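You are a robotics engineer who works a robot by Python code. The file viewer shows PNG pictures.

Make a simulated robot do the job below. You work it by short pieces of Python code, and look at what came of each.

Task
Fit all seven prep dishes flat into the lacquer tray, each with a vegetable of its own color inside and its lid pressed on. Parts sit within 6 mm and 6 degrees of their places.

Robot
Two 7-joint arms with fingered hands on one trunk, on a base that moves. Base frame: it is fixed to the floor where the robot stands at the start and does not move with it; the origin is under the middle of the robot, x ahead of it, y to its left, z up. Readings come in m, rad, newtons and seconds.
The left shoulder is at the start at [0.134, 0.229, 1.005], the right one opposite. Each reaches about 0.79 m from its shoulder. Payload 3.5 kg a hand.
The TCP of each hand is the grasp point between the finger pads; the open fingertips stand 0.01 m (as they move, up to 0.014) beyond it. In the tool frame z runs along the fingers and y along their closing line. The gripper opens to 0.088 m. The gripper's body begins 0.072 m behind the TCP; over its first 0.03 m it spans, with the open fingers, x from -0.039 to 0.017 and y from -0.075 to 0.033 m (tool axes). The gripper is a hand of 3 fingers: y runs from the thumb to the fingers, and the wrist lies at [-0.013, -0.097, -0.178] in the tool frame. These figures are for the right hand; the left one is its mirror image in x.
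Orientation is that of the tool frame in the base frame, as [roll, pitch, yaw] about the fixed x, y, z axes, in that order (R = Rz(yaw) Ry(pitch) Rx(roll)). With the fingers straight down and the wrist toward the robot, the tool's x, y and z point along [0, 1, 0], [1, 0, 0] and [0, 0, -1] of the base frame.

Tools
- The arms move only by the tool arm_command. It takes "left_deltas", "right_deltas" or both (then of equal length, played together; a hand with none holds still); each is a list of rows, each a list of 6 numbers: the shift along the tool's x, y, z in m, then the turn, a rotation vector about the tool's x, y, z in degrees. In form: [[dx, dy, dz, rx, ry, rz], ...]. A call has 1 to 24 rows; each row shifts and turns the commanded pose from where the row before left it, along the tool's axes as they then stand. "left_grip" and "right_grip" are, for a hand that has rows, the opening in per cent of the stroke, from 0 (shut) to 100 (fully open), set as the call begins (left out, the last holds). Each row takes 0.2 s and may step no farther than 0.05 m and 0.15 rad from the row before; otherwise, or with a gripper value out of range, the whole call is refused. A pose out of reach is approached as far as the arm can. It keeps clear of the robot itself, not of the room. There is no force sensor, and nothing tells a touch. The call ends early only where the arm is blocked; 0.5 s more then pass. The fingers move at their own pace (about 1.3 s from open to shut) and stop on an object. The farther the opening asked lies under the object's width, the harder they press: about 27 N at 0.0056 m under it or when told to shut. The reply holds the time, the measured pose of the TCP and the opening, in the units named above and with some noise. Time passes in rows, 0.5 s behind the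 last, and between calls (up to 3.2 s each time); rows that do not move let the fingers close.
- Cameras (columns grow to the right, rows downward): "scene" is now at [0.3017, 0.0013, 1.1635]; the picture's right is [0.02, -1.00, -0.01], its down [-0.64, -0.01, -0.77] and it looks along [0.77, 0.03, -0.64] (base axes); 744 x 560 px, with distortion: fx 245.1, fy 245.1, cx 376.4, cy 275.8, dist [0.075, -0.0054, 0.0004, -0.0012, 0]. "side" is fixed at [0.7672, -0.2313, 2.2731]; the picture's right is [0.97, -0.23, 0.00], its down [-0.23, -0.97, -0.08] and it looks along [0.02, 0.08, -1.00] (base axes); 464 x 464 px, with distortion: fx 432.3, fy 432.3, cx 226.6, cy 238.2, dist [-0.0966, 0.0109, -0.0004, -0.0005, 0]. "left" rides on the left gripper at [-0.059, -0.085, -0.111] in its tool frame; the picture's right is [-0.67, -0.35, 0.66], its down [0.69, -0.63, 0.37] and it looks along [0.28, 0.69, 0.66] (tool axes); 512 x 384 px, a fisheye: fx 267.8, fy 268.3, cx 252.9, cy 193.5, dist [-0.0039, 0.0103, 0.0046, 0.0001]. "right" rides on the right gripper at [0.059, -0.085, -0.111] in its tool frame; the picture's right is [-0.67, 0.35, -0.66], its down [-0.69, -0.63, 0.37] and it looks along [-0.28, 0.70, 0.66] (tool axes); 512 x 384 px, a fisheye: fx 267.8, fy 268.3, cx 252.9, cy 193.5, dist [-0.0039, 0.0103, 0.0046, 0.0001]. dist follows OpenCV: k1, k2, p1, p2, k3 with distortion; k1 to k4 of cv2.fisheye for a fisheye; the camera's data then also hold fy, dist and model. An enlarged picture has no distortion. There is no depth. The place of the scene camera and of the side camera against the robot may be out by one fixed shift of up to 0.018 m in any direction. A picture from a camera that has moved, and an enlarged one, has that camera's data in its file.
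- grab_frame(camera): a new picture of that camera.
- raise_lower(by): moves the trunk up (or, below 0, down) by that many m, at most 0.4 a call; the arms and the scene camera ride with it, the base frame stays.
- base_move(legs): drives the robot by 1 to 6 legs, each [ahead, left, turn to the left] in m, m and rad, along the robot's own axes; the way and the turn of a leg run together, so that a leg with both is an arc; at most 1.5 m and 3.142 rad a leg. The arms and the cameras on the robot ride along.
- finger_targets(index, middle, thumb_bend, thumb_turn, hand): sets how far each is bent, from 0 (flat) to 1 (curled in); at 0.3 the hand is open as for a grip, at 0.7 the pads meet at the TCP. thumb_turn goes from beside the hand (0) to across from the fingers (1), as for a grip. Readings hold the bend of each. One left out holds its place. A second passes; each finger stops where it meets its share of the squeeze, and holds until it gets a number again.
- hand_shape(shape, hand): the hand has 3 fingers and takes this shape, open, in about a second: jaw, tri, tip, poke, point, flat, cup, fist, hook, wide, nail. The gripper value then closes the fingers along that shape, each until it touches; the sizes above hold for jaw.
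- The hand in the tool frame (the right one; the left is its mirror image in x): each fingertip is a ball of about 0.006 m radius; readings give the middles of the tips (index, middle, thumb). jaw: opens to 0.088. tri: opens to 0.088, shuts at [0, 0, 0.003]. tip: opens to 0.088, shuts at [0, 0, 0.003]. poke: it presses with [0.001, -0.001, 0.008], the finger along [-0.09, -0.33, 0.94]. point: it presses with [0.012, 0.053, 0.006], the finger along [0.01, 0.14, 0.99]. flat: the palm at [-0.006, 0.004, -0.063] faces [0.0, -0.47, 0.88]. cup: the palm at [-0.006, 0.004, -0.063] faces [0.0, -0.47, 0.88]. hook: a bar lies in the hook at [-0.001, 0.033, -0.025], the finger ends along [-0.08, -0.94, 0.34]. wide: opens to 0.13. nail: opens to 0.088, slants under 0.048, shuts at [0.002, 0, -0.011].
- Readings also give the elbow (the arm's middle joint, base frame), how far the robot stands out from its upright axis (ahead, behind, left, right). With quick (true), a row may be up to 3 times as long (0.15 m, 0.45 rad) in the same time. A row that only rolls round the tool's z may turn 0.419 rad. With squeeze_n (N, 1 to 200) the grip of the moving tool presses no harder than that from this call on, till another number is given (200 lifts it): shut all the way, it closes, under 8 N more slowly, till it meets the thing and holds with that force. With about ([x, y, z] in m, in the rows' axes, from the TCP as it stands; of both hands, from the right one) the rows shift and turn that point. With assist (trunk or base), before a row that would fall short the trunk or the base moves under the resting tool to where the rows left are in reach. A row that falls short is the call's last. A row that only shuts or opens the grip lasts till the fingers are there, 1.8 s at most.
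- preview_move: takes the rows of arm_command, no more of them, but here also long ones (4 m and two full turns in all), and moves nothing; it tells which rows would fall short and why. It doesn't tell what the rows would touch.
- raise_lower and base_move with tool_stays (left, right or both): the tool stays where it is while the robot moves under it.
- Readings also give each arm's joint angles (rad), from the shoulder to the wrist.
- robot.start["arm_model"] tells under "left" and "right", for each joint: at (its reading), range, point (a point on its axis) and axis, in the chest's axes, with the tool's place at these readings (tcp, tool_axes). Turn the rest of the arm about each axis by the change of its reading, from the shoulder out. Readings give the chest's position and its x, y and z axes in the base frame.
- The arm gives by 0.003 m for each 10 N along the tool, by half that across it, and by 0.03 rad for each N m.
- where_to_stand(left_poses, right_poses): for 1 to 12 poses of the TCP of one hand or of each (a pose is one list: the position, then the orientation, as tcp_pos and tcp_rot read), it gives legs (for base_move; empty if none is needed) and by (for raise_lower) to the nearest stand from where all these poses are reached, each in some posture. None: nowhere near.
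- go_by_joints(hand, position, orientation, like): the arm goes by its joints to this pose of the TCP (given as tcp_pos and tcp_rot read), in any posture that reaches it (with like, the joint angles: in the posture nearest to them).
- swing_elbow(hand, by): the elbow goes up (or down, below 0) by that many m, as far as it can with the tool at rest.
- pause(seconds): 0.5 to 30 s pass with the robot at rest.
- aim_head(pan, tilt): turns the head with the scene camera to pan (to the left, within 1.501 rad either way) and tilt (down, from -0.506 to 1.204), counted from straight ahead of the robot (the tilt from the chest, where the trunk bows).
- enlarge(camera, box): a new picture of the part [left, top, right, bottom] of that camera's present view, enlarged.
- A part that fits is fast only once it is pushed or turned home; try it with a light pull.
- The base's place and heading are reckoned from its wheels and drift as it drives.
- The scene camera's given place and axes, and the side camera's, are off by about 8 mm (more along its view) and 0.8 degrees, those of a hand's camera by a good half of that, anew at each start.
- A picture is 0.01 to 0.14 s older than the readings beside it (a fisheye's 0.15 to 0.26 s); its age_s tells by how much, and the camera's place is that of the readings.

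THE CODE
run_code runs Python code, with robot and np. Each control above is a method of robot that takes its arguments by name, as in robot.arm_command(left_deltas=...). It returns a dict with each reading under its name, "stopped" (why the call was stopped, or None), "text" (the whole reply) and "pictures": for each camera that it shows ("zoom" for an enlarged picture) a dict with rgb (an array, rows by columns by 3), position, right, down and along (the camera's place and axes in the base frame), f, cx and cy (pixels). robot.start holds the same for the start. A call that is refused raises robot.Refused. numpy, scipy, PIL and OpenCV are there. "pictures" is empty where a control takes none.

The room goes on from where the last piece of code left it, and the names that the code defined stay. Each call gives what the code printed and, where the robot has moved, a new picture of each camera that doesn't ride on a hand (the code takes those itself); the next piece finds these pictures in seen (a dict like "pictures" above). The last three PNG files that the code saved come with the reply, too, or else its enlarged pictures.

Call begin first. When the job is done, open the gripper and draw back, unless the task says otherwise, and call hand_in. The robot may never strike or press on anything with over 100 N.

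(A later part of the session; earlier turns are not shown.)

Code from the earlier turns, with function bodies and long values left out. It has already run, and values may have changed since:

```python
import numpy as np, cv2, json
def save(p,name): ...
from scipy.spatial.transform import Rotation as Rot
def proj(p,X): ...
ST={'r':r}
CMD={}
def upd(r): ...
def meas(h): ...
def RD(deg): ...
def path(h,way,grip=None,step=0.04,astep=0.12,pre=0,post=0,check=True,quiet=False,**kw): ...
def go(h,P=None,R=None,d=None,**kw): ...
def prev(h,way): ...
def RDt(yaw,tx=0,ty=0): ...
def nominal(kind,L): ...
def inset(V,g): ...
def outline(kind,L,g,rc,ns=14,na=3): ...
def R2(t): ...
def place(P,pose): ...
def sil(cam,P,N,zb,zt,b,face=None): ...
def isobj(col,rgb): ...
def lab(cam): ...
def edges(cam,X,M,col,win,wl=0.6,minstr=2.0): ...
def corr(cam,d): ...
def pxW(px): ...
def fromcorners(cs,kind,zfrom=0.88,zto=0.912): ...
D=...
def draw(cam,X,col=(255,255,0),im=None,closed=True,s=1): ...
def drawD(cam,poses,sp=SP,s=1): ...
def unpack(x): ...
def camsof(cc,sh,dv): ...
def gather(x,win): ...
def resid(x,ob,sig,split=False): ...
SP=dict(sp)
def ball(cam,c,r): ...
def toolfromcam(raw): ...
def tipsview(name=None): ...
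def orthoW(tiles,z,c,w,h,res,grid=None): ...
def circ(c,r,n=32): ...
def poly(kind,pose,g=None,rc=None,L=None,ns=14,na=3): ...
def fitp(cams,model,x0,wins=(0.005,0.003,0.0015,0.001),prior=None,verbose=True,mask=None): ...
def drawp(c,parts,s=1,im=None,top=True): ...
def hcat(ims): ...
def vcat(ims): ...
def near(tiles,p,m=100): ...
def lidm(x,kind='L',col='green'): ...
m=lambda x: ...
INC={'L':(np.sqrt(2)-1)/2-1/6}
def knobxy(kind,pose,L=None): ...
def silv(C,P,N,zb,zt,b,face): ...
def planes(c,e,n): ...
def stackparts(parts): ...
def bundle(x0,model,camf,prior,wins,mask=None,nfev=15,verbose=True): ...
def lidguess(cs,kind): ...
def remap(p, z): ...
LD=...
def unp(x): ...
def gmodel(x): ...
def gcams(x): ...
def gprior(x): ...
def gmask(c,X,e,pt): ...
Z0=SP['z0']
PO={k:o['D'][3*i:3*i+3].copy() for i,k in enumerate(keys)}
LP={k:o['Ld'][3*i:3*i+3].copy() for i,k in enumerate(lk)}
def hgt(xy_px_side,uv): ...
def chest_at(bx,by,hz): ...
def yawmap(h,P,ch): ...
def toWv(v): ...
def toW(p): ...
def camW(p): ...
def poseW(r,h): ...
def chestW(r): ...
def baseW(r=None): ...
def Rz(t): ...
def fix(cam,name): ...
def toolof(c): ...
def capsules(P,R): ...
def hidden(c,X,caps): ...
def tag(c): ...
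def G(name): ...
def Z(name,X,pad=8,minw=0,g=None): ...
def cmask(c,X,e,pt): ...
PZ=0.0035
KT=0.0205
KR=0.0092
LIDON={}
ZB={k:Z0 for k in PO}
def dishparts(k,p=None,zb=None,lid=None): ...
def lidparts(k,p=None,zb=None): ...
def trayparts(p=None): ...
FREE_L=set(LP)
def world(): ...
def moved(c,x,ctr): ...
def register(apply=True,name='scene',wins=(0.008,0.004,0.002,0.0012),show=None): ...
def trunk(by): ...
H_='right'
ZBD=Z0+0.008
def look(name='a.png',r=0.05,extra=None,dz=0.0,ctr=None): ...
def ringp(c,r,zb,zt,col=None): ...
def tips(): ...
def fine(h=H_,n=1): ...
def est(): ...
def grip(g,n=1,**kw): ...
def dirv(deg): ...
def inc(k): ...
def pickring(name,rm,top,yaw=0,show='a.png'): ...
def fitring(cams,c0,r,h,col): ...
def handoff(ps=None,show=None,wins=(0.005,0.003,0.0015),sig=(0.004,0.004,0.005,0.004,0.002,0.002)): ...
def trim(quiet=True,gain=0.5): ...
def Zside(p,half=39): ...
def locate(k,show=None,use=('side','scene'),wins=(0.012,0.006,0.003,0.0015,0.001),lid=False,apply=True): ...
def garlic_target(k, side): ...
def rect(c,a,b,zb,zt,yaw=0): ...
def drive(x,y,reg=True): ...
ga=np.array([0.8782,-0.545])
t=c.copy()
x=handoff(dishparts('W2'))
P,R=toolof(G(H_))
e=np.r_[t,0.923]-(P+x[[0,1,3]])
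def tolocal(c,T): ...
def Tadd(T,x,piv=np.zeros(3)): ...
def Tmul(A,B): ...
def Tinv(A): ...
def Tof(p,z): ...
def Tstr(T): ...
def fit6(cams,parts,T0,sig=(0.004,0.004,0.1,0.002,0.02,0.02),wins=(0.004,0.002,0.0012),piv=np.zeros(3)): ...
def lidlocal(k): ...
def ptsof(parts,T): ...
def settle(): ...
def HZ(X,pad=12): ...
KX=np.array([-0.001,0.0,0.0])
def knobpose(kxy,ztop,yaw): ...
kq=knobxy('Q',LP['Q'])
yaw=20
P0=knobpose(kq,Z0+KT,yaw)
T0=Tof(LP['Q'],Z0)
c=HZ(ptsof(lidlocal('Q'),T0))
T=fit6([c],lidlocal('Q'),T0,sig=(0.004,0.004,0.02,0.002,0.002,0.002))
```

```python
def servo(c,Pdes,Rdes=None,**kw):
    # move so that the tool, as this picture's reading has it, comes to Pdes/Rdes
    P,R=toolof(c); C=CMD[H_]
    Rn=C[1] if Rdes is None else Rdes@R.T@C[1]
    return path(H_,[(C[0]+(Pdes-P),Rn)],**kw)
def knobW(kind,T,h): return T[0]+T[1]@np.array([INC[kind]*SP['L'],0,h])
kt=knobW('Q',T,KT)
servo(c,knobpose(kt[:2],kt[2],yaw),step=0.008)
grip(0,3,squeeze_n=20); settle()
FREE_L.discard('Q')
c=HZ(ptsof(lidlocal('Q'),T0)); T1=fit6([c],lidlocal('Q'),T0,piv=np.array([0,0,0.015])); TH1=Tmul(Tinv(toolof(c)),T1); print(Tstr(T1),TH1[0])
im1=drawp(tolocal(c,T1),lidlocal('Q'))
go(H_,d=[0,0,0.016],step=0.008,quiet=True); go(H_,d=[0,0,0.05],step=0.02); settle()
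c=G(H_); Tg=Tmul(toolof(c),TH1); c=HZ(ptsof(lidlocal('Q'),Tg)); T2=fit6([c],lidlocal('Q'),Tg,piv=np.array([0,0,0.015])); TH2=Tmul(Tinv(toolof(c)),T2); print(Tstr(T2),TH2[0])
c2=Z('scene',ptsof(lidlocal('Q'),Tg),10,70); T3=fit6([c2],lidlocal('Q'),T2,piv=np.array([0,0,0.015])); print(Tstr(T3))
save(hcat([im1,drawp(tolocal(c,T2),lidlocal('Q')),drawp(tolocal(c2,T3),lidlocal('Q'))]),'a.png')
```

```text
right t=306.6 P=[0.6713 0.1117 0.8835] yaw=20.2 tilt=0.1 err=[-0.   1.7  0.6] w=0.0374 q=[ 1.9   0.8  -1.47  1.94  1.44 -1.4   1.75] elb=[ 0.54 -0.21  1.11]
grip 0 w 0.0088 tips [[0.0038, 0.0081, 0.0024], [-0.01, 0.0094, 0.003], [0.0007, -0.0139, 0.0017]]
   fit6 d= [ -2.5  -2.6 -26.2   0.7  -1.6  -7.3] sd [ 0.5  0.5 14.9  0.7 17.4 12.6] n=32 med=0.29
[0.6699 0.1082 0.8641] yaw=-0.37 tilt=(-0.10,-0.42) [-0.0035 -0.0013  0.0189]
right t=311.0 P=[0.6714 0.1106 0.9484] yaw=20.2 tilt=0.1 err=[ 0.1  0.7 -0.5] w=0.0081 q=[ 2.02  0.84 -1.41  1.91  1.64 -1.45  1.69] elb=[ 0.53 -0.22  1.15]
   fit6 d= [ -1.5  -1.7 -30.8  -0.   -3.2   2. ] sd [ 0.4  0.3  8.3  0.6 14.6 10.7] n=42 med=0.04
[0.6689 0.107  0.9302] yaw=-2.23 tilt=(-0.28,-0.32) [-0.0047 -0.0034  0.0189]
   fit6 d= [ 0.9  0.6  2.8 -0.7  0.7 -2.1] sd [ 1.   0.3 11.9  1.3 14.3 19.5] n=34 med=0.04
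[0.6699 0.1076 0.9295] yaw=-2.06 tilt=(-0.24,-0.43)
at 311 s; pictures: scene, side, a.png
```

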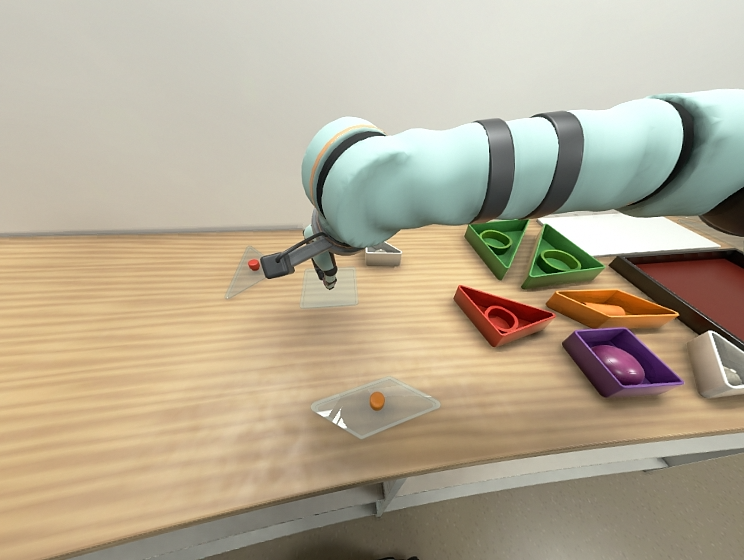

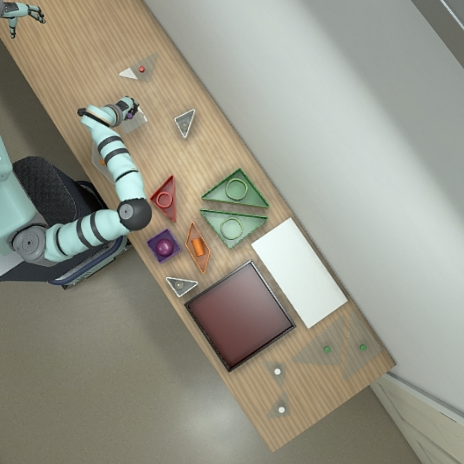

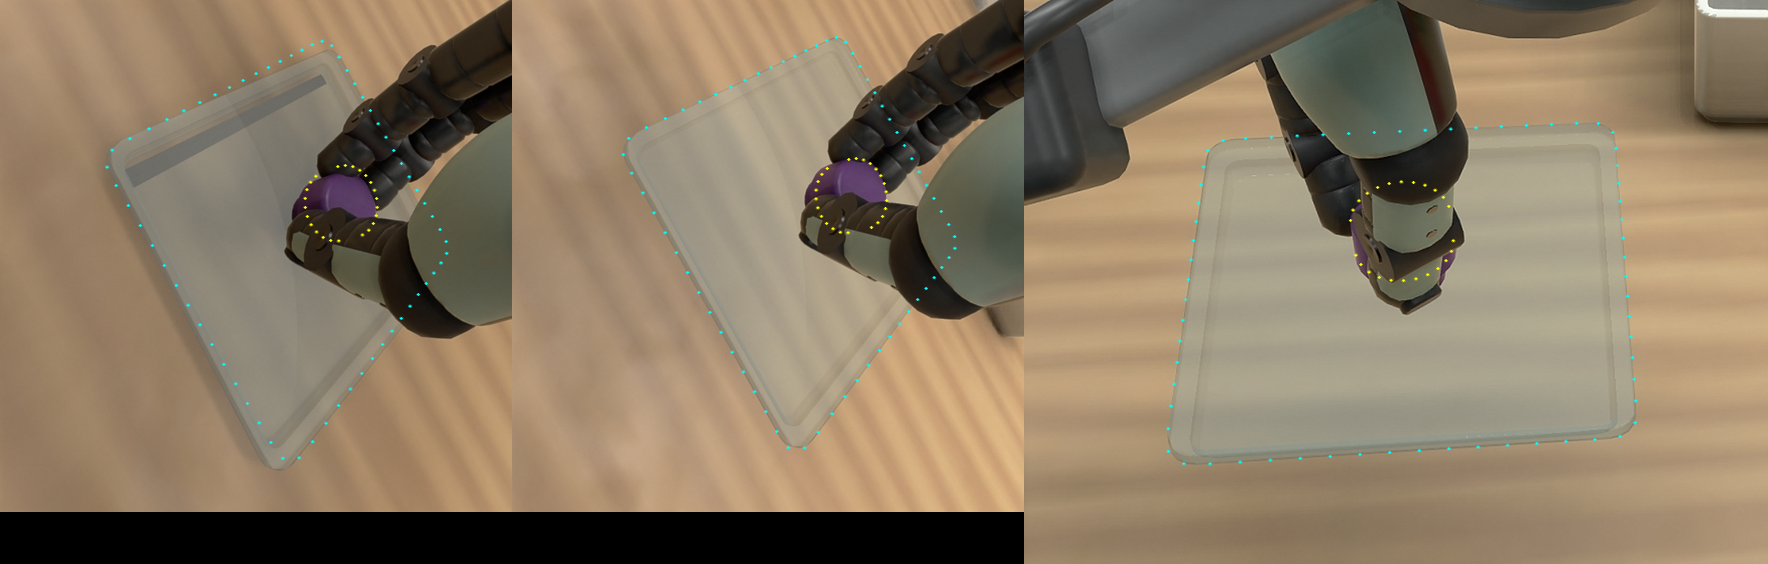

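```python
KX=np.array([-0.0035,-0.0025,0.0])
HELD={'T':TH2,'k':'Q'}
def dishlocal(k,lid=False): return dishparts(k,np.zeros(3),0.0,lid)
def toolfor(Tobj,level=True):
    return Tmul(Tobj,Tinv(HELD['T']))
go(H_,[0.64,-0.05,0.975],20,quiet=True)
drive(0.05,-0.10)
locate('Q',wins=(0.003,0.0015,0.001))
Tt=toolfor(Tof(PO['Q'],Z0+SP['H']+0.015))
path(H_,[(Tt[0]+[0,0,0.04],Tt[1]),Tt],step=0.03); trim(False); settle()
Td0=Tof(PO['Q'],Z0); c=HZ(np.r_[ptsof(dishlocal('Q'),Td0),ptsof(lidlocal('Q'),Tmul(meas(H_),HELD['T']))])
Td=fit6([c],dishlocal('Q'),Td0,sig=(0.003,0.003,0.005,0.0015,0.002,0.002)); print('dish',Tstr(Td))
Tl=Tmul(toolof(c),HELD['T']); print('lid ',Tstr(Tl))
c2=Z('scene',ptsof(dishlocal('Q'),Td0),25,70)
im=drawp(tolocal(c,Td),dishlocal('Q'),2); im=drawp(tolocal(c,Tl),lidlocal('Q'),2,im); save(im,'a.png')
Td2=fit6([c2],dishlocal('Q'),Td0,sig=(0.003,0.003,0.005,0.0015,0.002,0.002)); print('dish (head)',Tstr(Td2))
Tl2=Tmul(Td2,Tmul(Tinv(Td),Tl))
im=drawp(tolocal(c2,Td2),dishlocal('Q'),2); im=drawp(tolocal(c2,Tl2),lidlocal('Q'),2,im); save(im,'b.png')
```

```text
register scene d(mm,mrad)= [-1.  -5.1 -1.8 -0.1 -0.7 -0.6] n=856 med=0.34
base [ 0.0519 -0.0953 -0.0131]
locate Q [ 0.5298 -0.2923] -1.45 deg moved [-0.2  0. ] -0.06 n=64 med=0.08
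right t=316.9 P=[ 0.5297 -0.2887  0.9328] yaw=20.8 tilt=0.8 err=[-1.6 -1.9  1. ] w=0.0075 q=[ 1.77  1.54 -1.34  2.32  1.62 -1.2   1.3 ] elb=[ 0.3  -0.58  1.14]
right t=317.3 P=[ 0.5305 -0.2881  0.9324] yaw=20.8 tilt=0.7 err=[-0.9 -1.3  0.6] w=0.0075 q=[ 1.77  1.54 -1.34  2.32  1.61 -1.2   1.3 ] elb=[ 0.3  -0.58  1.14]
   fit6 d= [ 0.2  0.2 -0.6 -0.  -0.   0. ] sd [0.7 0.2 4.2 0.6 2.  2. ] n=19 med=0.02
dish [ 0.5299 -0.2921  0.8634] yaw=-1.48 tilt=(-0.00,0.00)
lid  [ 0.5294 -0.292   0.912 ] yaw=-1.51 tilt=(0.34,0.15)
   fit6 d= [ 0.3 -0.2 -0.2 -0.4  0.   0.1] sd [0.5 0.6 4.2 0.8 2.  2. ] n=31 med=0.03
dish (head) [ 0.5301 -0.2925  0.863 ] yaw=-1.46 tilt=(0.00,0.00)
at 318 s; pictures: scene, side, a.png, b.png
```

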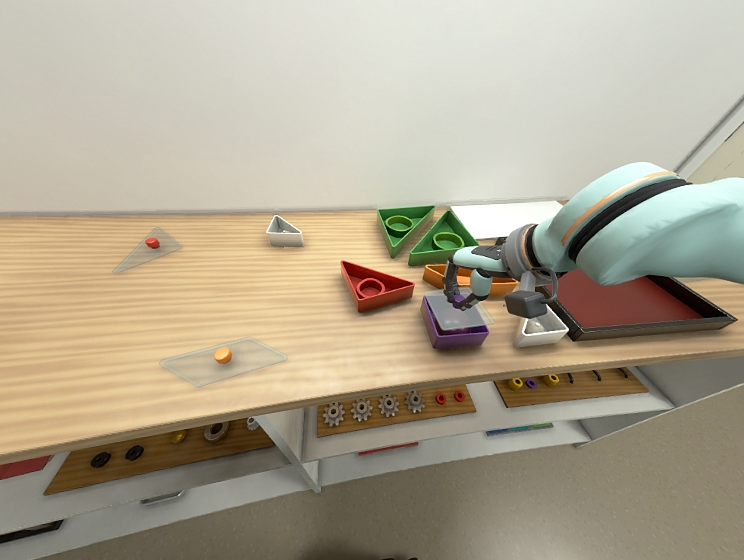

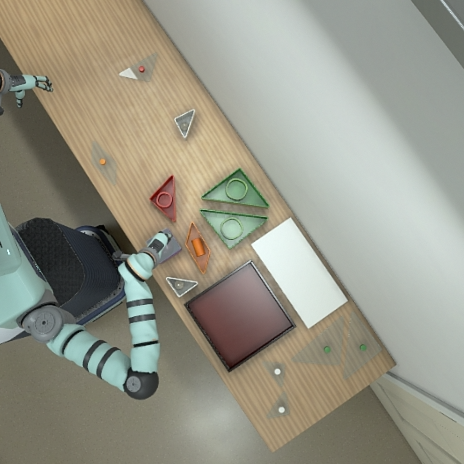

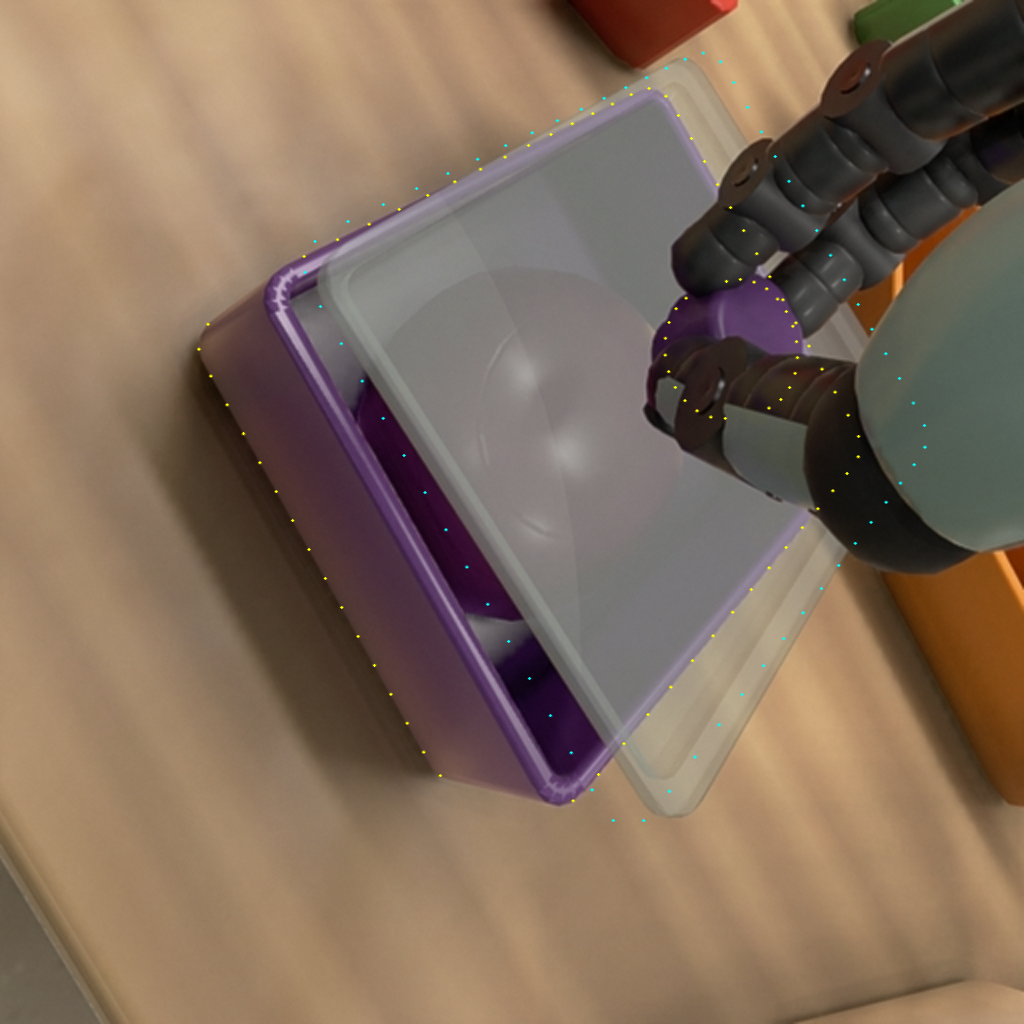

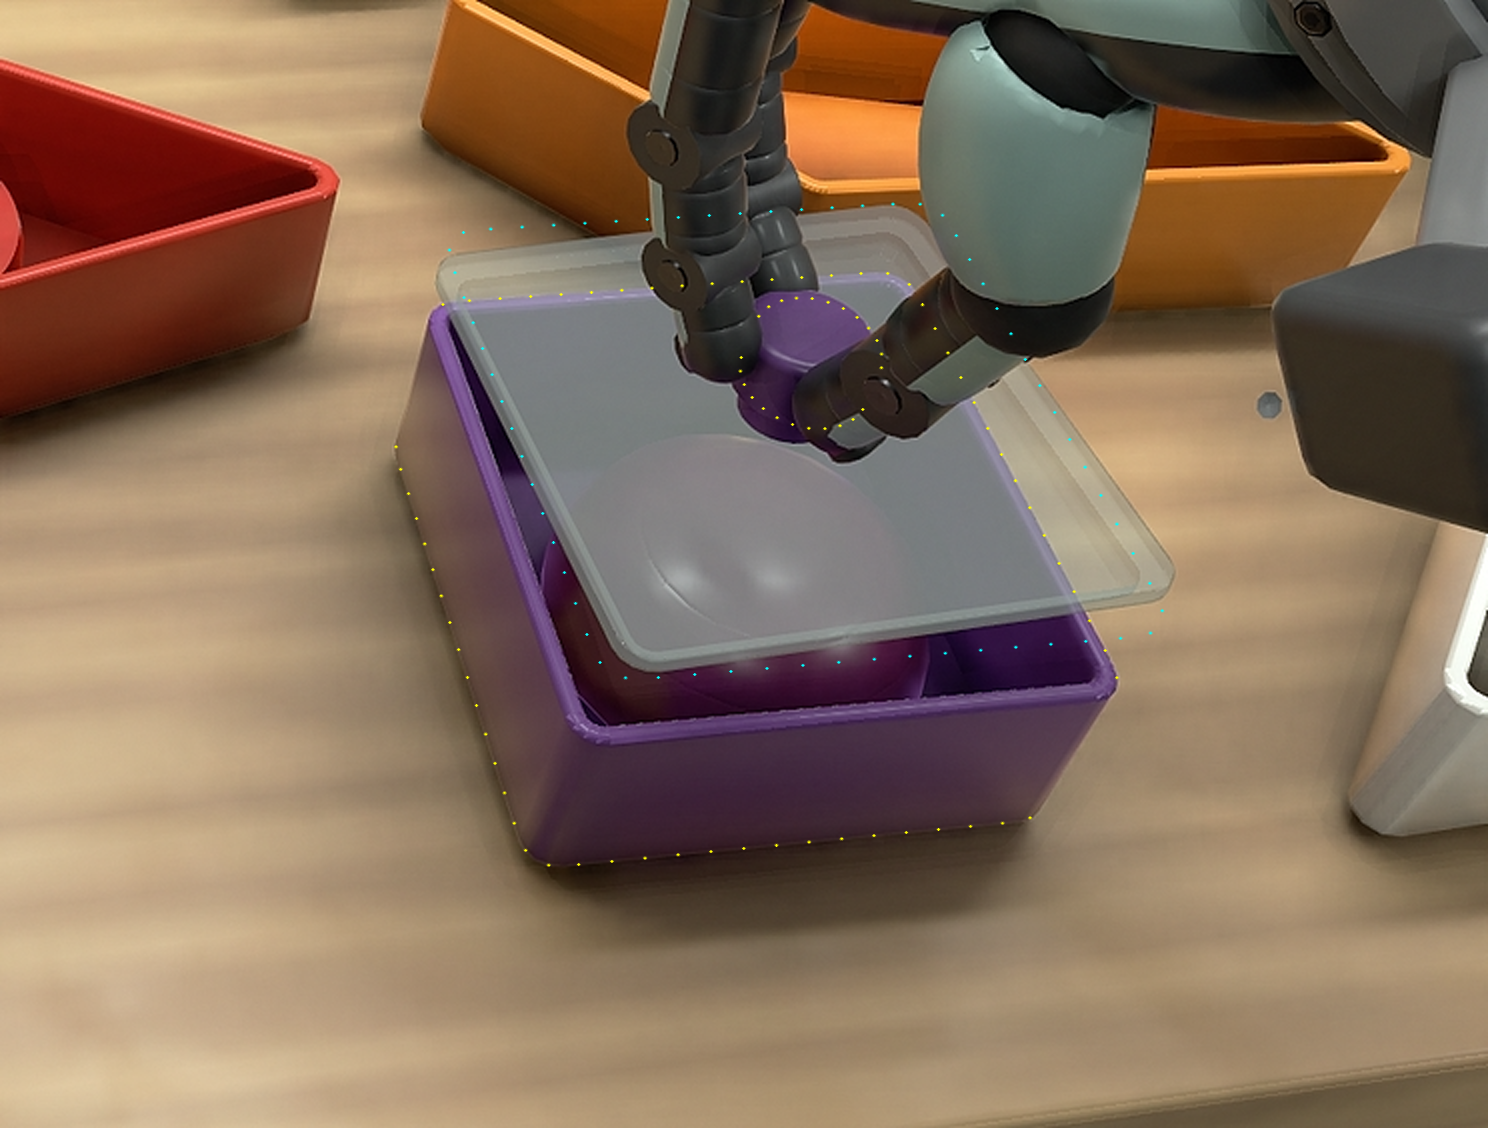

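```python
print(ST['r']['right_fingertips'])
def fitheld(cams,parts,T0,kind,yaws=(0,),h=0.015,sig=(0.003,0.003,0.1,0.0015,0.02,0.02),wins=(0.004,0.002,0.0012)):
    piv=np.array([INC[kind]*SP['L'],0,h]); best=None
    for y in yaws:
        T=fit6(cams,parts,Tadd(T0,[0,0,np.radians(y),0,0,0],piv),sig,wins,piv)
        sc=(np.abs(ST['res'][2])<0.0003).sum()
        if best is None or sc>best[0]: best=(sc,T)
    print('   best inliers',best[0])
    return best[1]
# the head picture, brought into the hand picture's frame by way of the dish
def rebase(c,Tfrom,Tto):
    M=Tmul(Tto,Tinv(Tfrom)); return tolocal(c,Tinv(M))
c2b=rebase(c2,Td2,Td)
Tl=fitheld([c,c2b],lidlocal('Q'),Tl,'Q',(3,6,9)); print('lid',Tstr(Tl))
HELD['T']=Tmul(Tinv(toolof(c)),Tl); print(HELD['T'][0])
save(hcat([drawp(tolocal(c,Tl),lidlocal('Q')),drawp(tolocal(c2b,Tl),lidlocal('Q'))]),'a.png')
```

```text
[[0.0062, 0.0061, 0.0029], [-0.0109, 0.0109, 0.0038], [0.0003, -0.0119, 0.002]]
   fit6 d= [  2.6  -0.2   6.2  -1.5 -15.   65.8] sd [0.3 0.3 7.1 0.6 8.3 7.1] n=85 med=0.23
   fit6 d= [  1.7  -0.2 -11.9  -1.3 -23.   33.1] sd [0.4 0.3 7.5 0.6 8.4 8.1] n=81 med=0.33
   fit6 d= [  1.1  -0.1 -56.2  -1.1 -22.3  24. ] sd [0.4 0.3 7.2 0.6 8.4 7.8] n=82 med=0.35
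   best inliers 49
lid [ 0.5311 -0.2924  0.9105] yaw=1.82 tilt=(-0.54,3.94)
[-0.0057 -0.002   0.0203]
at 318 s; pictures: a.png
```

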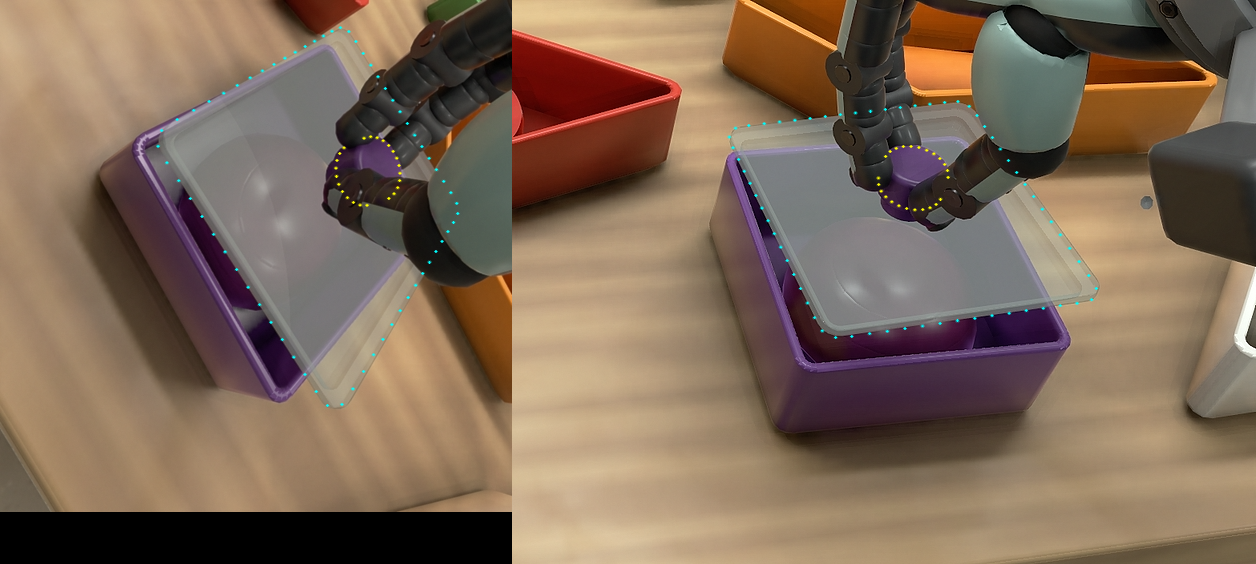

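```python
Tl=fitheld([c,c2b],lidlocal('Q'),Tl,'Q',(0,),sig=(0.003,0.003,0.1,0.002,0.1,0.1),wins=(0.004,0.003,0.002,0.0012)); print('lid',Tstr(Tl))
HELD['T']=Tmul(Tinv(toolof(c)),Tl)
im0=hcat([drawp(tolocal(c,Tl),lidlocal('Q')),drawp(tolocal(c2b,Tl),lidlocal('Q'))])
Tt=toolfor((Td[0]+[0,0,SP['H']+0.012],Td[1]))
servo(c,Tt[0],Tt[1],squeeze_n=10); settle()
def pair(dk,lk_,show=None,yaws=(0,),fitlid=True):
    Td0=Tof(PO[dk],ZB[dk]); Tl0=Tmul(meas(H_),HELD['T'])
    X=np.r_[ptsof(dishlocal(dk),Td0),ptsof(lidlocal(lk_),Tl0)]
    c=HZ(X); c2=Z('scene',X,10,70); s=(0.003,0.003,0.005,0.0015,0.002,0.002)
    Td=fit6([c],dishlocal(dk),Td0,s); Td2=fit6([c2],dishlocal(dk),Td0,s); c2b=rebase(c2,Td2,Td)
    Tl=Tmul(toolof(c),HELD['T'])
    if fitlid:
        Tl=fitheld([c,c2b],lidlocal(lk_),Tl,LD[lk_][0],yaws,sig=(0.002,0.002,0.1,0.0015,0.05,0.05),wins=(0.003,0.002,0.0012))
        HELD['T']=Tmul(Tinv(toolof(c)),Tl)
    print('dish',Tstr(Td),'\nlid in dish',Tstr(Tmul(Tinv(Td),Tl)), ST['r']['right_fingertips'])
    if show: save(hcat([drawp(tolocal(q,Tl),lidlocal(lk_),1.5,drawp(tolocal(q,Td),dishlocal(dk),1.5)) for q in (c,c2b)]),show)
    return c,Td,Tl
save(im0,'a.png')
c,Td,Tl=pair('Q','Q','b.png')
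```

```text
fit6 d= [-0.2  0.1 -7.7  0.4 -6.3 11.3] sd [0.3 0.3 6.5 0.6 8.3 6.8] n=86 med=0.15
   best inliers 62
lid [ 0.5307 -0.2924  0.9108] yaw=1.35 tilt=(-0.87,4.59)
right t=318.5 P=[ 0.5284 -0.2883  0.9307] yaw=18.1 tilt=4.7 err=[-0.9 -1.5 -0.1] w=0.0093 q=[ 1.74  1.56 -1.33  2.4   1.46 -1.21  1.45] elb=[ 0.3  -0.59  1.14]
   fit6 d= [-0.9 -0.4  1.2  2.1 -0.1  0.1] sd [0.7 0.2 4.4 0.5 2.  2. ] n=22 med=0.08
   fit6 d= [ 0.1 -0.1 -0.1 -0.2  0.   0. ] sd [0.6 0.8 4.4 0.8 2.  2. ] n=21 med=0.03
   fit6 d= [ -1.2  -0.1 -95.4  -0.2   7.  -44.5] sd [ 0.4  0.3  6.4  0.6 10.8  8. ] n=80 med=0.15
   best inliers 54
dish [ 0.5289 -0.2927  0.8654] yaw=-1.38 tilt=(-0.01,0.00) 
lid in dish [-0.0003  0.0003  0.0468] yaw=-5.44 tilt=(0.06,-2.70) [[0.0047, 0.0053, 0.0028], [-0.0096, 0.0105, 0.0035], [0.0004, -0.0141, 0.001]]
at 319 s; pictures: scene, side, a.png, b.png
```

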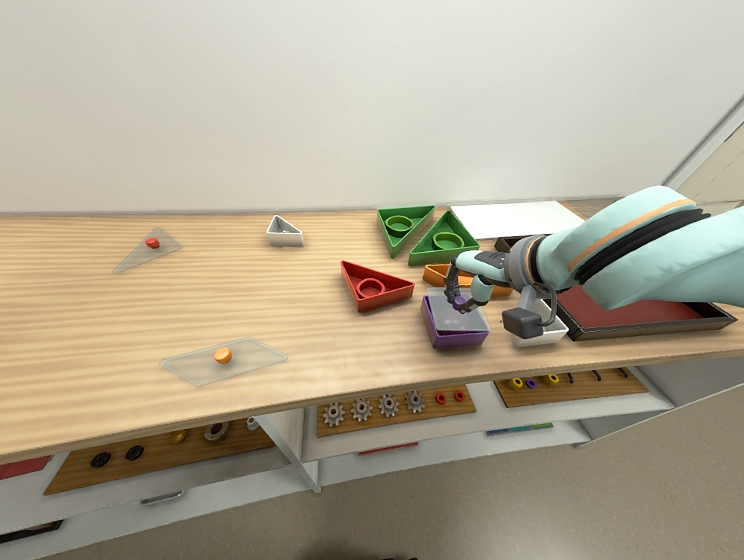

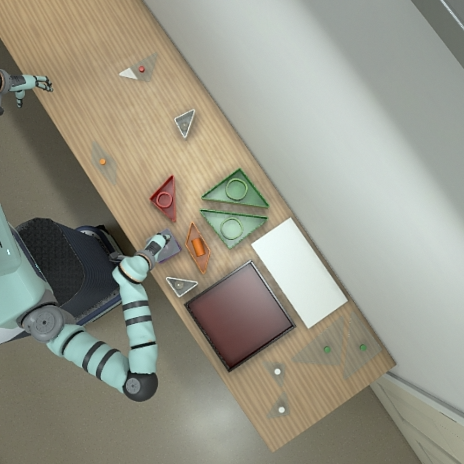

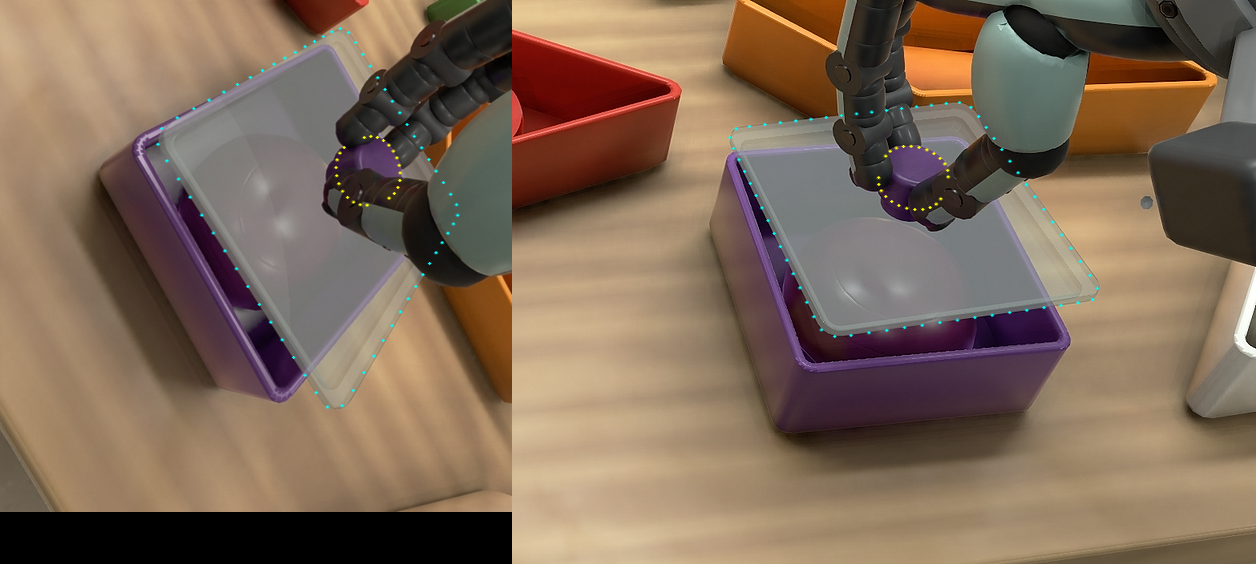

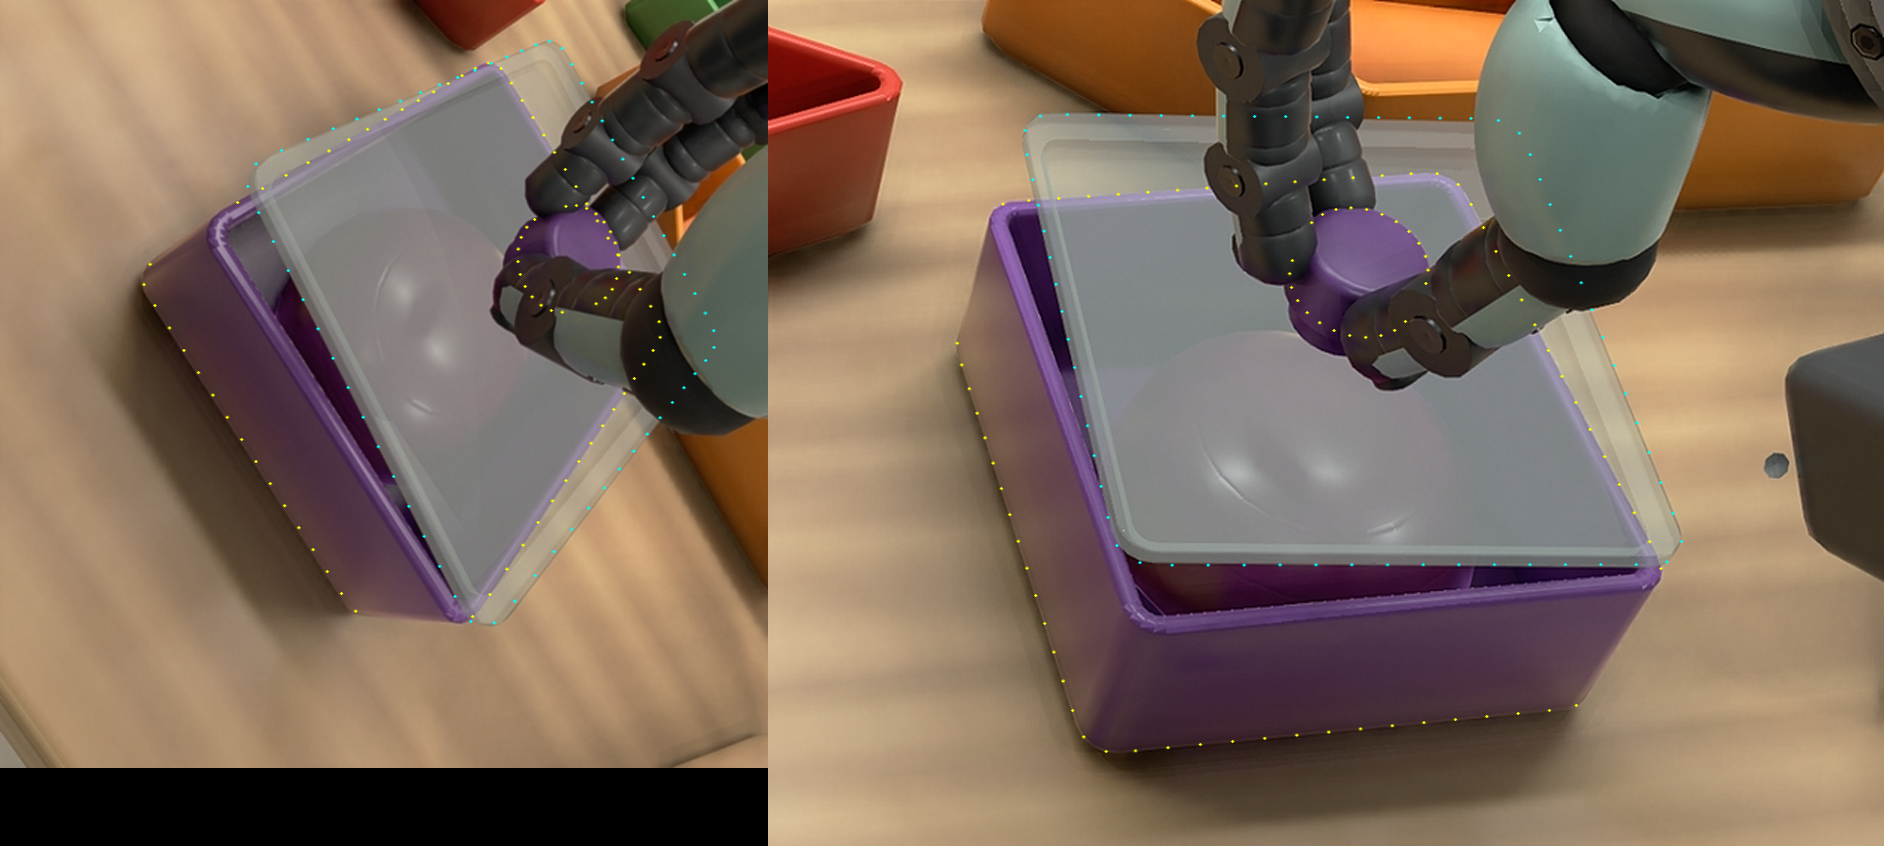

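```python
def fitheld(cams,parts,T0,kind,yaws=(0,),h=0.015,sig=(0.003,0.003,0.1,0.0015,0.02,0.02),wins=(0.004,0.002,0.0012)):
    piv=np.array([INC[kind]*SP['L'],0,h]); best=None
    for y in yaws:
        T=Tadd(T0,[0,0,np.radians(y),0,0,0],piv)
        for it in range(2): T=fit6(cams,parts,T,sig,wins,piv)
        sc=(np.abs(ST['res'][2])<0.0003).sum()
        if best is None or sc>best[0]: best=(sc,T)
    print('   best inliers',best[0])
    return best[1]
c,Td,Tl=pair('Q','Q')
Tt=toolfor((Td[0]+[0,0,SP['H']+0.007],Td[1])); servo(c,Tt[0],Tt[1]); settle()
c,Td,Tl=pair('Q','Q','a.png')
```

```text
fit6 d= [-1.  -0.4  1.2  2.1 -0.1  0.1] sd [0.7 0.2 4.4 0.5 2.  2. ] n=20 med=0.07
   fit6 d= [ 0.1 -0.1 -0.1 -0.2  0.   0. ] sd [0.6 0.8 4.4 0.8 2.  2. ] n=22 med=0.03
   fit6 d= [-0.1 -0.  -0.7  0.1  0.4  0.5] sd [ 0.3  0.2  6.6  0.5 10.3  7.6] n=84 med=0.13
   fit6 d= [-0.   0.  -0.   0.  -0.5  0.1] sd [ 0.3  0.2  6.6  0.5 10.2  7.6] n=84 med=0.14
   best inliers 62
dish [ 0.5288 -0.2927  0.8654] yaw=-1.38 tilt=(-0.01,0.00) 
lid in dish [-0.0004  0.0003  0.0469] yaw=-5.48 tilt=(0.05,-2.67) [[0.0047, 0.0053, 0.0028], [-0.0096, 0.0105, 0.0035], [0.0004, -0.0141, 0.001]]
right t=319.6 P=[ 0.5312 -0.2885  0.9256] yaw=23.7 tilt=2.2 err=[ 1.1 -1.5  0.2] w=0.0096 q=[ 1.73  1.56 -1.33  2.34  1.53 -1.12  1.25] elb=[ 0.29 -0.59  1.13]
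   fit6 d= [-0.4 -0.7 -0.   0.   0.   0. ] sd [1.  0.3 4.8 0.6 2.  2. ] n=12 med=0.02
   fit6 d= [ 0.1 -0.1 -0.1 -0.2  0.   0. ] sd [0.6 0.6 4.2 0.8 2.  2. ] n=28 med=0.03
   fit6 d= [ 0.  -0.1 -8.7 -0.4 25.4 -1.9] sd [0.4 0.3 7.2 0.6 8.2 7.7] n=91 med=0.20
   fit6 d= [ 0.7 -0.8 -0.9 -1.2 -2.3 -8. ] sd [0.3 0.3 7.5 0.5 9.1 7.4] n=90 med=0.30
   best inliers 45
dish [ 0.5294 -0.2929  0.8634] yaw=-1.45 tilt=(0.00,0.00) 
lid in dish [ 0.002  -0.0005  0.0397] yaw=-0.55 tilt=(1.19,-0.89) [[0.0049, 0.0075, 0.0034], [-0.0096, 0.0105, 0.0035], [0.0004, -0.0141, 0.001]]
at 320 s; pictures: scene, side, a.png
```

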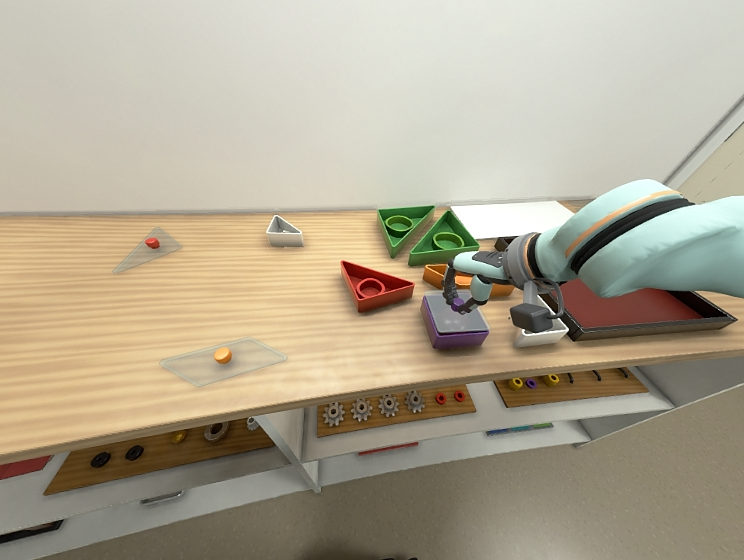

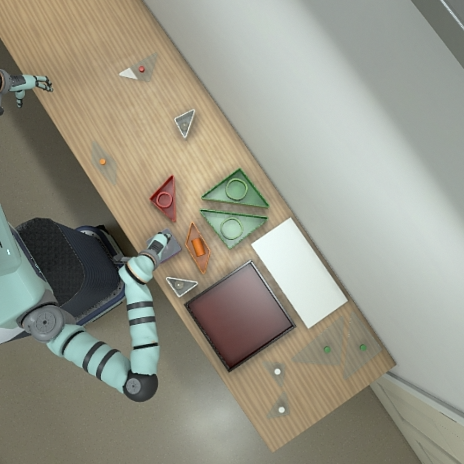

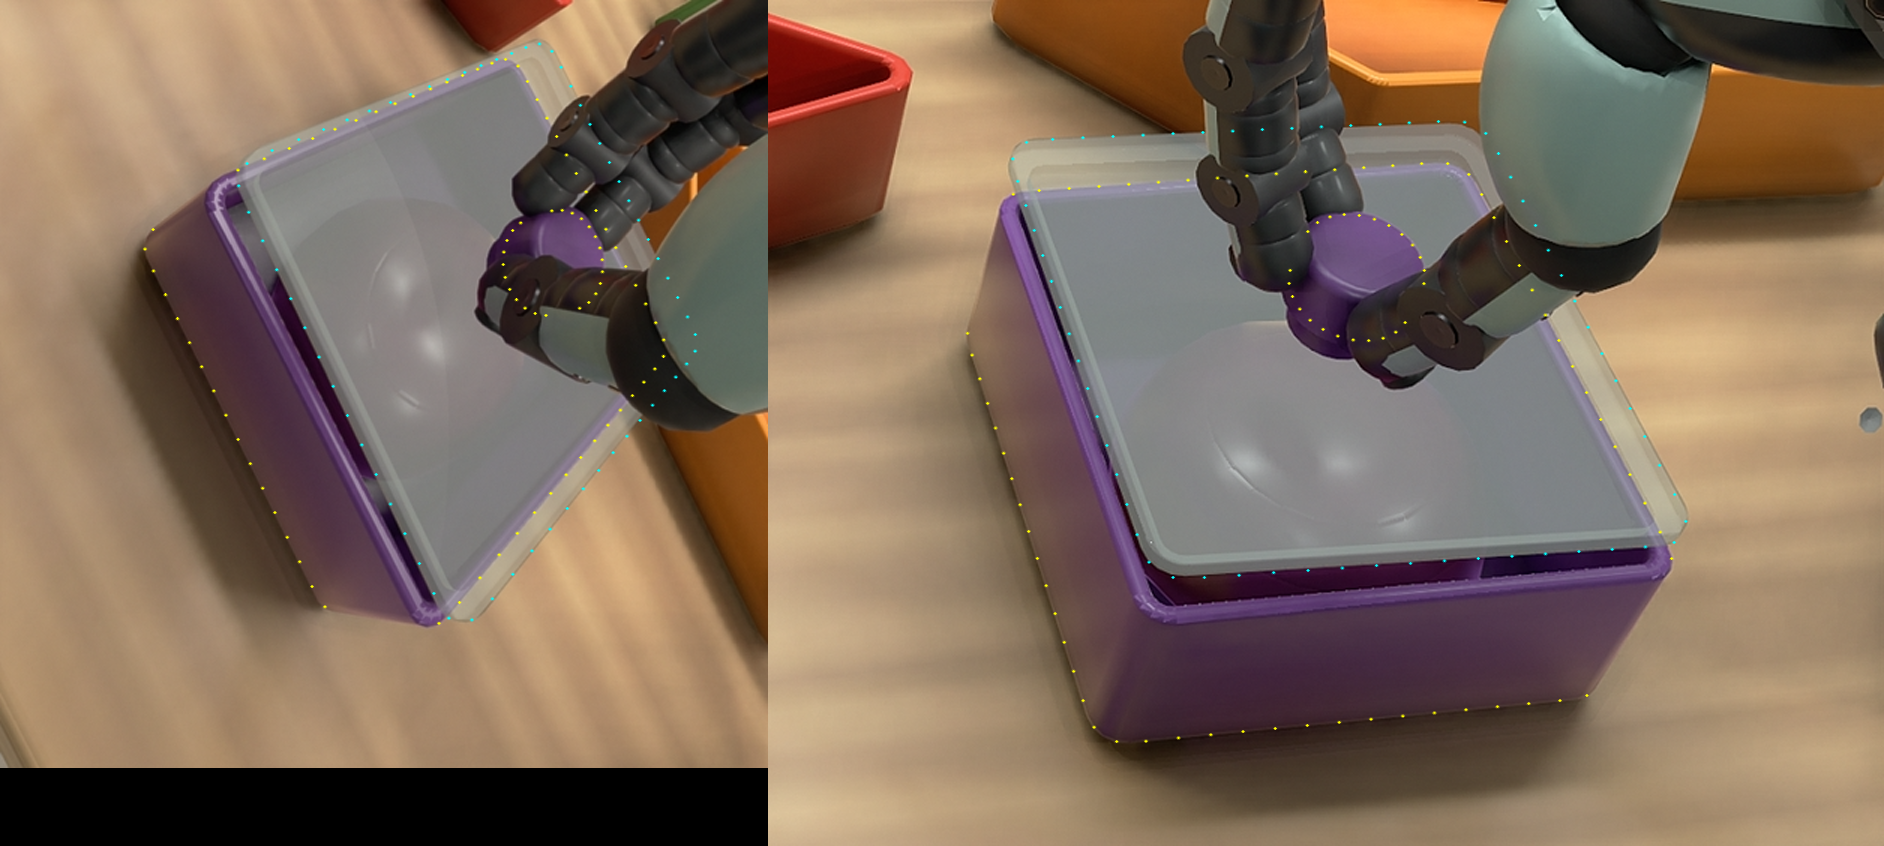

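```python
def edges(cam,X,M,col,win,wl=0.6,minstr=2.0):
    uv=proj(cam,X); T=np.cross(M,X-cam['position']);T/=np.linalg.norm(T,axis=1,keepdims=True)
    t2=proj(cam,X+T*1e-4)-uv; t2/=np.linalg.norm(t2,axis=1,keepdims=True); n=np.c_[t2[:,1],-t2[:,0]]
    m2=(proj(cam,X+M*1e-4)-uv); sc=(m2*n).sum(1); n*=np.sign(sc)[:,None]; sc=np.abs(sc)/1e-4
    w=max(2.0,np.median(sc)*win); s=np.arange(-np.ceil(w)-4,np.ceil(w)+4.01,0.5)
    G=(uv[:,None]+s[None,:,None]*n[:,None]).astype(np.float32)
    H,Wd=cam['rgb'].shape[:2]
    ok=(G[...,0].min(1)>1)&(G[...,0].max(1)<Wd-2)&(G[...,1].min(1)>1)&(G[...,1].max(1)<H-2)&((X-cam['position'])@cam['along']>0.02)
    Lr=0
    for k_ in (-2,0,2):
        G2=(G+k_*t2[:,None]).astype(np.float32); Lr=Lr+cv2.remap(lab(cam),G2[...,0],G2[...,1],cv2.INTER_LINEAR)/3
    Lb=Lr*[wl,1,1]
    gr=np.zeros(G.shape[:2]);gr[:,2:-2]=np.linalg.norm(Lb[:,4:]-Lb[:,:-4],axis=2)
    val=np.zeros(gr.shape,bool); I,O=Lr[:,:-10],Lr[:,10:]; ci=np.hypot(I[...,1],I[...,2]); co=np.hypot(O[...,1],O[...,2])
    if col=='lid':
        val[:,5:-5]=((ci<co-1.0)|(I[...,0]>O[...,0]+8))&(ci<24)&(I[...,2]>-3)&(I[...,0]>25)
    elif col=='dark': val[:,5:-5]=I[...,0]<O[...,0]-6
    elif col=='bright': val[:,5:-5]=I[...,0]>O[...,0]+2
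    elif col in ('cgreen','cred','corange','cpurple'):
        h={'cgreen':140,'cred':38,'corange':62,'cpurple':-48}[col]; d=dirv(h)
        hi=np.degrees(np.arctan2(I[...,2],I[...,1]))
        val[:,5:-5]=((I[...,1:]-O[...,1:])@d>3)&(np.abs((hi-h+180)%360-180)<(60 if col in('cpurple',) else 40))
    elif col:
        o=isobj(col,cv2.remap(cam['rgb'],G[...,0],G[...,1],cv2.INTER_LINEAR))
        val[:,5:-5]=o[:,:-10]&~o[:,10:]
    else: val[:,5:-5]=True
    pk=np.zeros(gr.shape,bool);pk[:,1:-1]=(gr[:,1:-1]>=gr[:,2:])&(gr[:,1:-1]>=gr[:,:-2])
    scr=gr*val*pk*np.exp(-0.5*(s/w)**2)
    k=np.clip(scr.argmax(1),1,len(s)-2);i=np.arange(len(k)); ok&=scr[i,k]>minstr
    a,b_,c=gr[i,k-1],gr[i,k],gr[i,k+1]; off=s[k]+0.5*np.clip(0.5*(a-c)/np.minimum(a-2*b_+c,-1e-6),-1,1)
    return uv+off[:,None]*n,n,sc,ok
def lidparts(k,p=None,zb=None):
    p=LP[k] if p is None else p; zb=Z0 if zb is None else zb
    P,N=poly(LD[k][0],p,ns=20,na=3); Pk,Nk=circ(knobxy(LD[k][0],p),KR,24)
    return [dict(P=P,N=N,zb=zb+PZ-0.002,zt=zb+PZ,wl=0.3,minstr=1.0,w=0.7,col='lid'),dict(P=Pk,N=Nk,zb=zb+0.011,zt=zb+KT,b=0.0015,col=LD[k][1],only='top')]
def dcol(k): return 'white' if D[k][1]=='white' else 'c'+D[k][1]
def dishparts(k,p=None,zb=None,lid=None):
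    p=PO[k] if p is None else p; zb=ZB[k] if zb is None else zb; lid=(k in LIDON) if lid is None else lid
    P,N=poly(D[k][0],p,ns=20,na=3); ps=[dict(P=P,N=N,zb=zb,zt=zb+SP['H'],col=dcol(k))]
    if lid:
        Pk,Nk=circ(knobxy(D[k][0],p),KR,20)
        ps.append(dict(P=Pk,N=Nk,zb=zb+LZ+0.011,zt=zb+LZ+KT,b=0.0015,col=dcol(k),only='top'))
    return ps
LZ=0.033
Td0=Tof(PO['Q'],Z0); X=ptsof(dishlocal('Q'),Td0); X=np.r_[X,X+[0,0,0.012]]
c=HZ(X); c2=Z('scene',X,10,70); s=(0.003,0.003,0.005,0.0015,0.002,0.002)
Td=fit6([c],dishlocal('Q'),Td0,s); Td2=fit6([c2],dishlocal('Q'),Td0,s); c2b=rebase(c2,Td2,Td)
Tl0=(Td[0]+[0,0,SP['H']+0.007],Td[1])
for cams in ([c],[c2b],[c,c2b]):
    Tl=fitheld(cams,lidlocal('Q'),Tl0,'Q',wins=(0.002,0.0012)); print(Tstr(Tmul(Tinv(Td),Tl)))
save(hcat([drawp(tolocal(q,Tl),lidlocal('Q'),1.5,drawp(tolocal(q,Td),dishlocal('Q'),1.5)) for q in (c,c2b)]),'a.png')
```

```text
fit6 d= [-0.5 -0.6 -0.6  0.1 -0.   0. ] sd [0.5 0.1 3.8 0.4 2.  2. ] n=39 med=0.02
   fit6 d= [ 0.1 -0.1 -0.1 -0.2  0.1  0.1] sd [0.5 0.5 3.7 0.7 2.  2. ] n=46 med=0.02
   fit6 d= [  0.8   0.1 -13.7  -0.   15.4  -6.6] sd [ 0.3  0.3  7.6  0.5 14.2  9.8] n=60 med=0.06
   fit6 d= [-0.  -0.1  1.9  0.   6.7  1.4] sd [ 0.3  0.3  7.5  0.5 13.9  9.6] n=60 med=0.05
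   best inliers 56
[0.0009 0.0003 0.0415] yaw=-0.68 tilt=(1.27,-0.27)
   fit6 d= [  0.6   0.6 -12.    0.4  22.4   0. ] sd [0.7 0.6 7.8 1.1 8.7 7.6] n=61 med=0.14
   fit6 d= [-0.3  0.2  4.9  0.4  7.9  1. ] sd [0.7 0.6 7.8 1.1 8.8 7.5] n=64 med=0.10
   best inliers 54
[0.0003 0.0013 0.0422] yaw=-0.40 tilt=(1.74,0.10)
   fit6 d= [  0.9   0.1 -12.4  -0.3  19.6  -4.3] sd [0.3 0.2 5.4 0.4 7.  5.5] n=121 med=0.11
   fit6 d= [ 0.1 -0.   1.6 -0.1  4.  -0.3] sd [0.3 0.2 5.3 0.4 6.8 5.5] n=123 med=0.11
   best inliers 102
[0.0011 0.0004 0.0411] yaw=-0.62 tilt=(1.35,-0.23)
at 320 s; pictures: a.png
```

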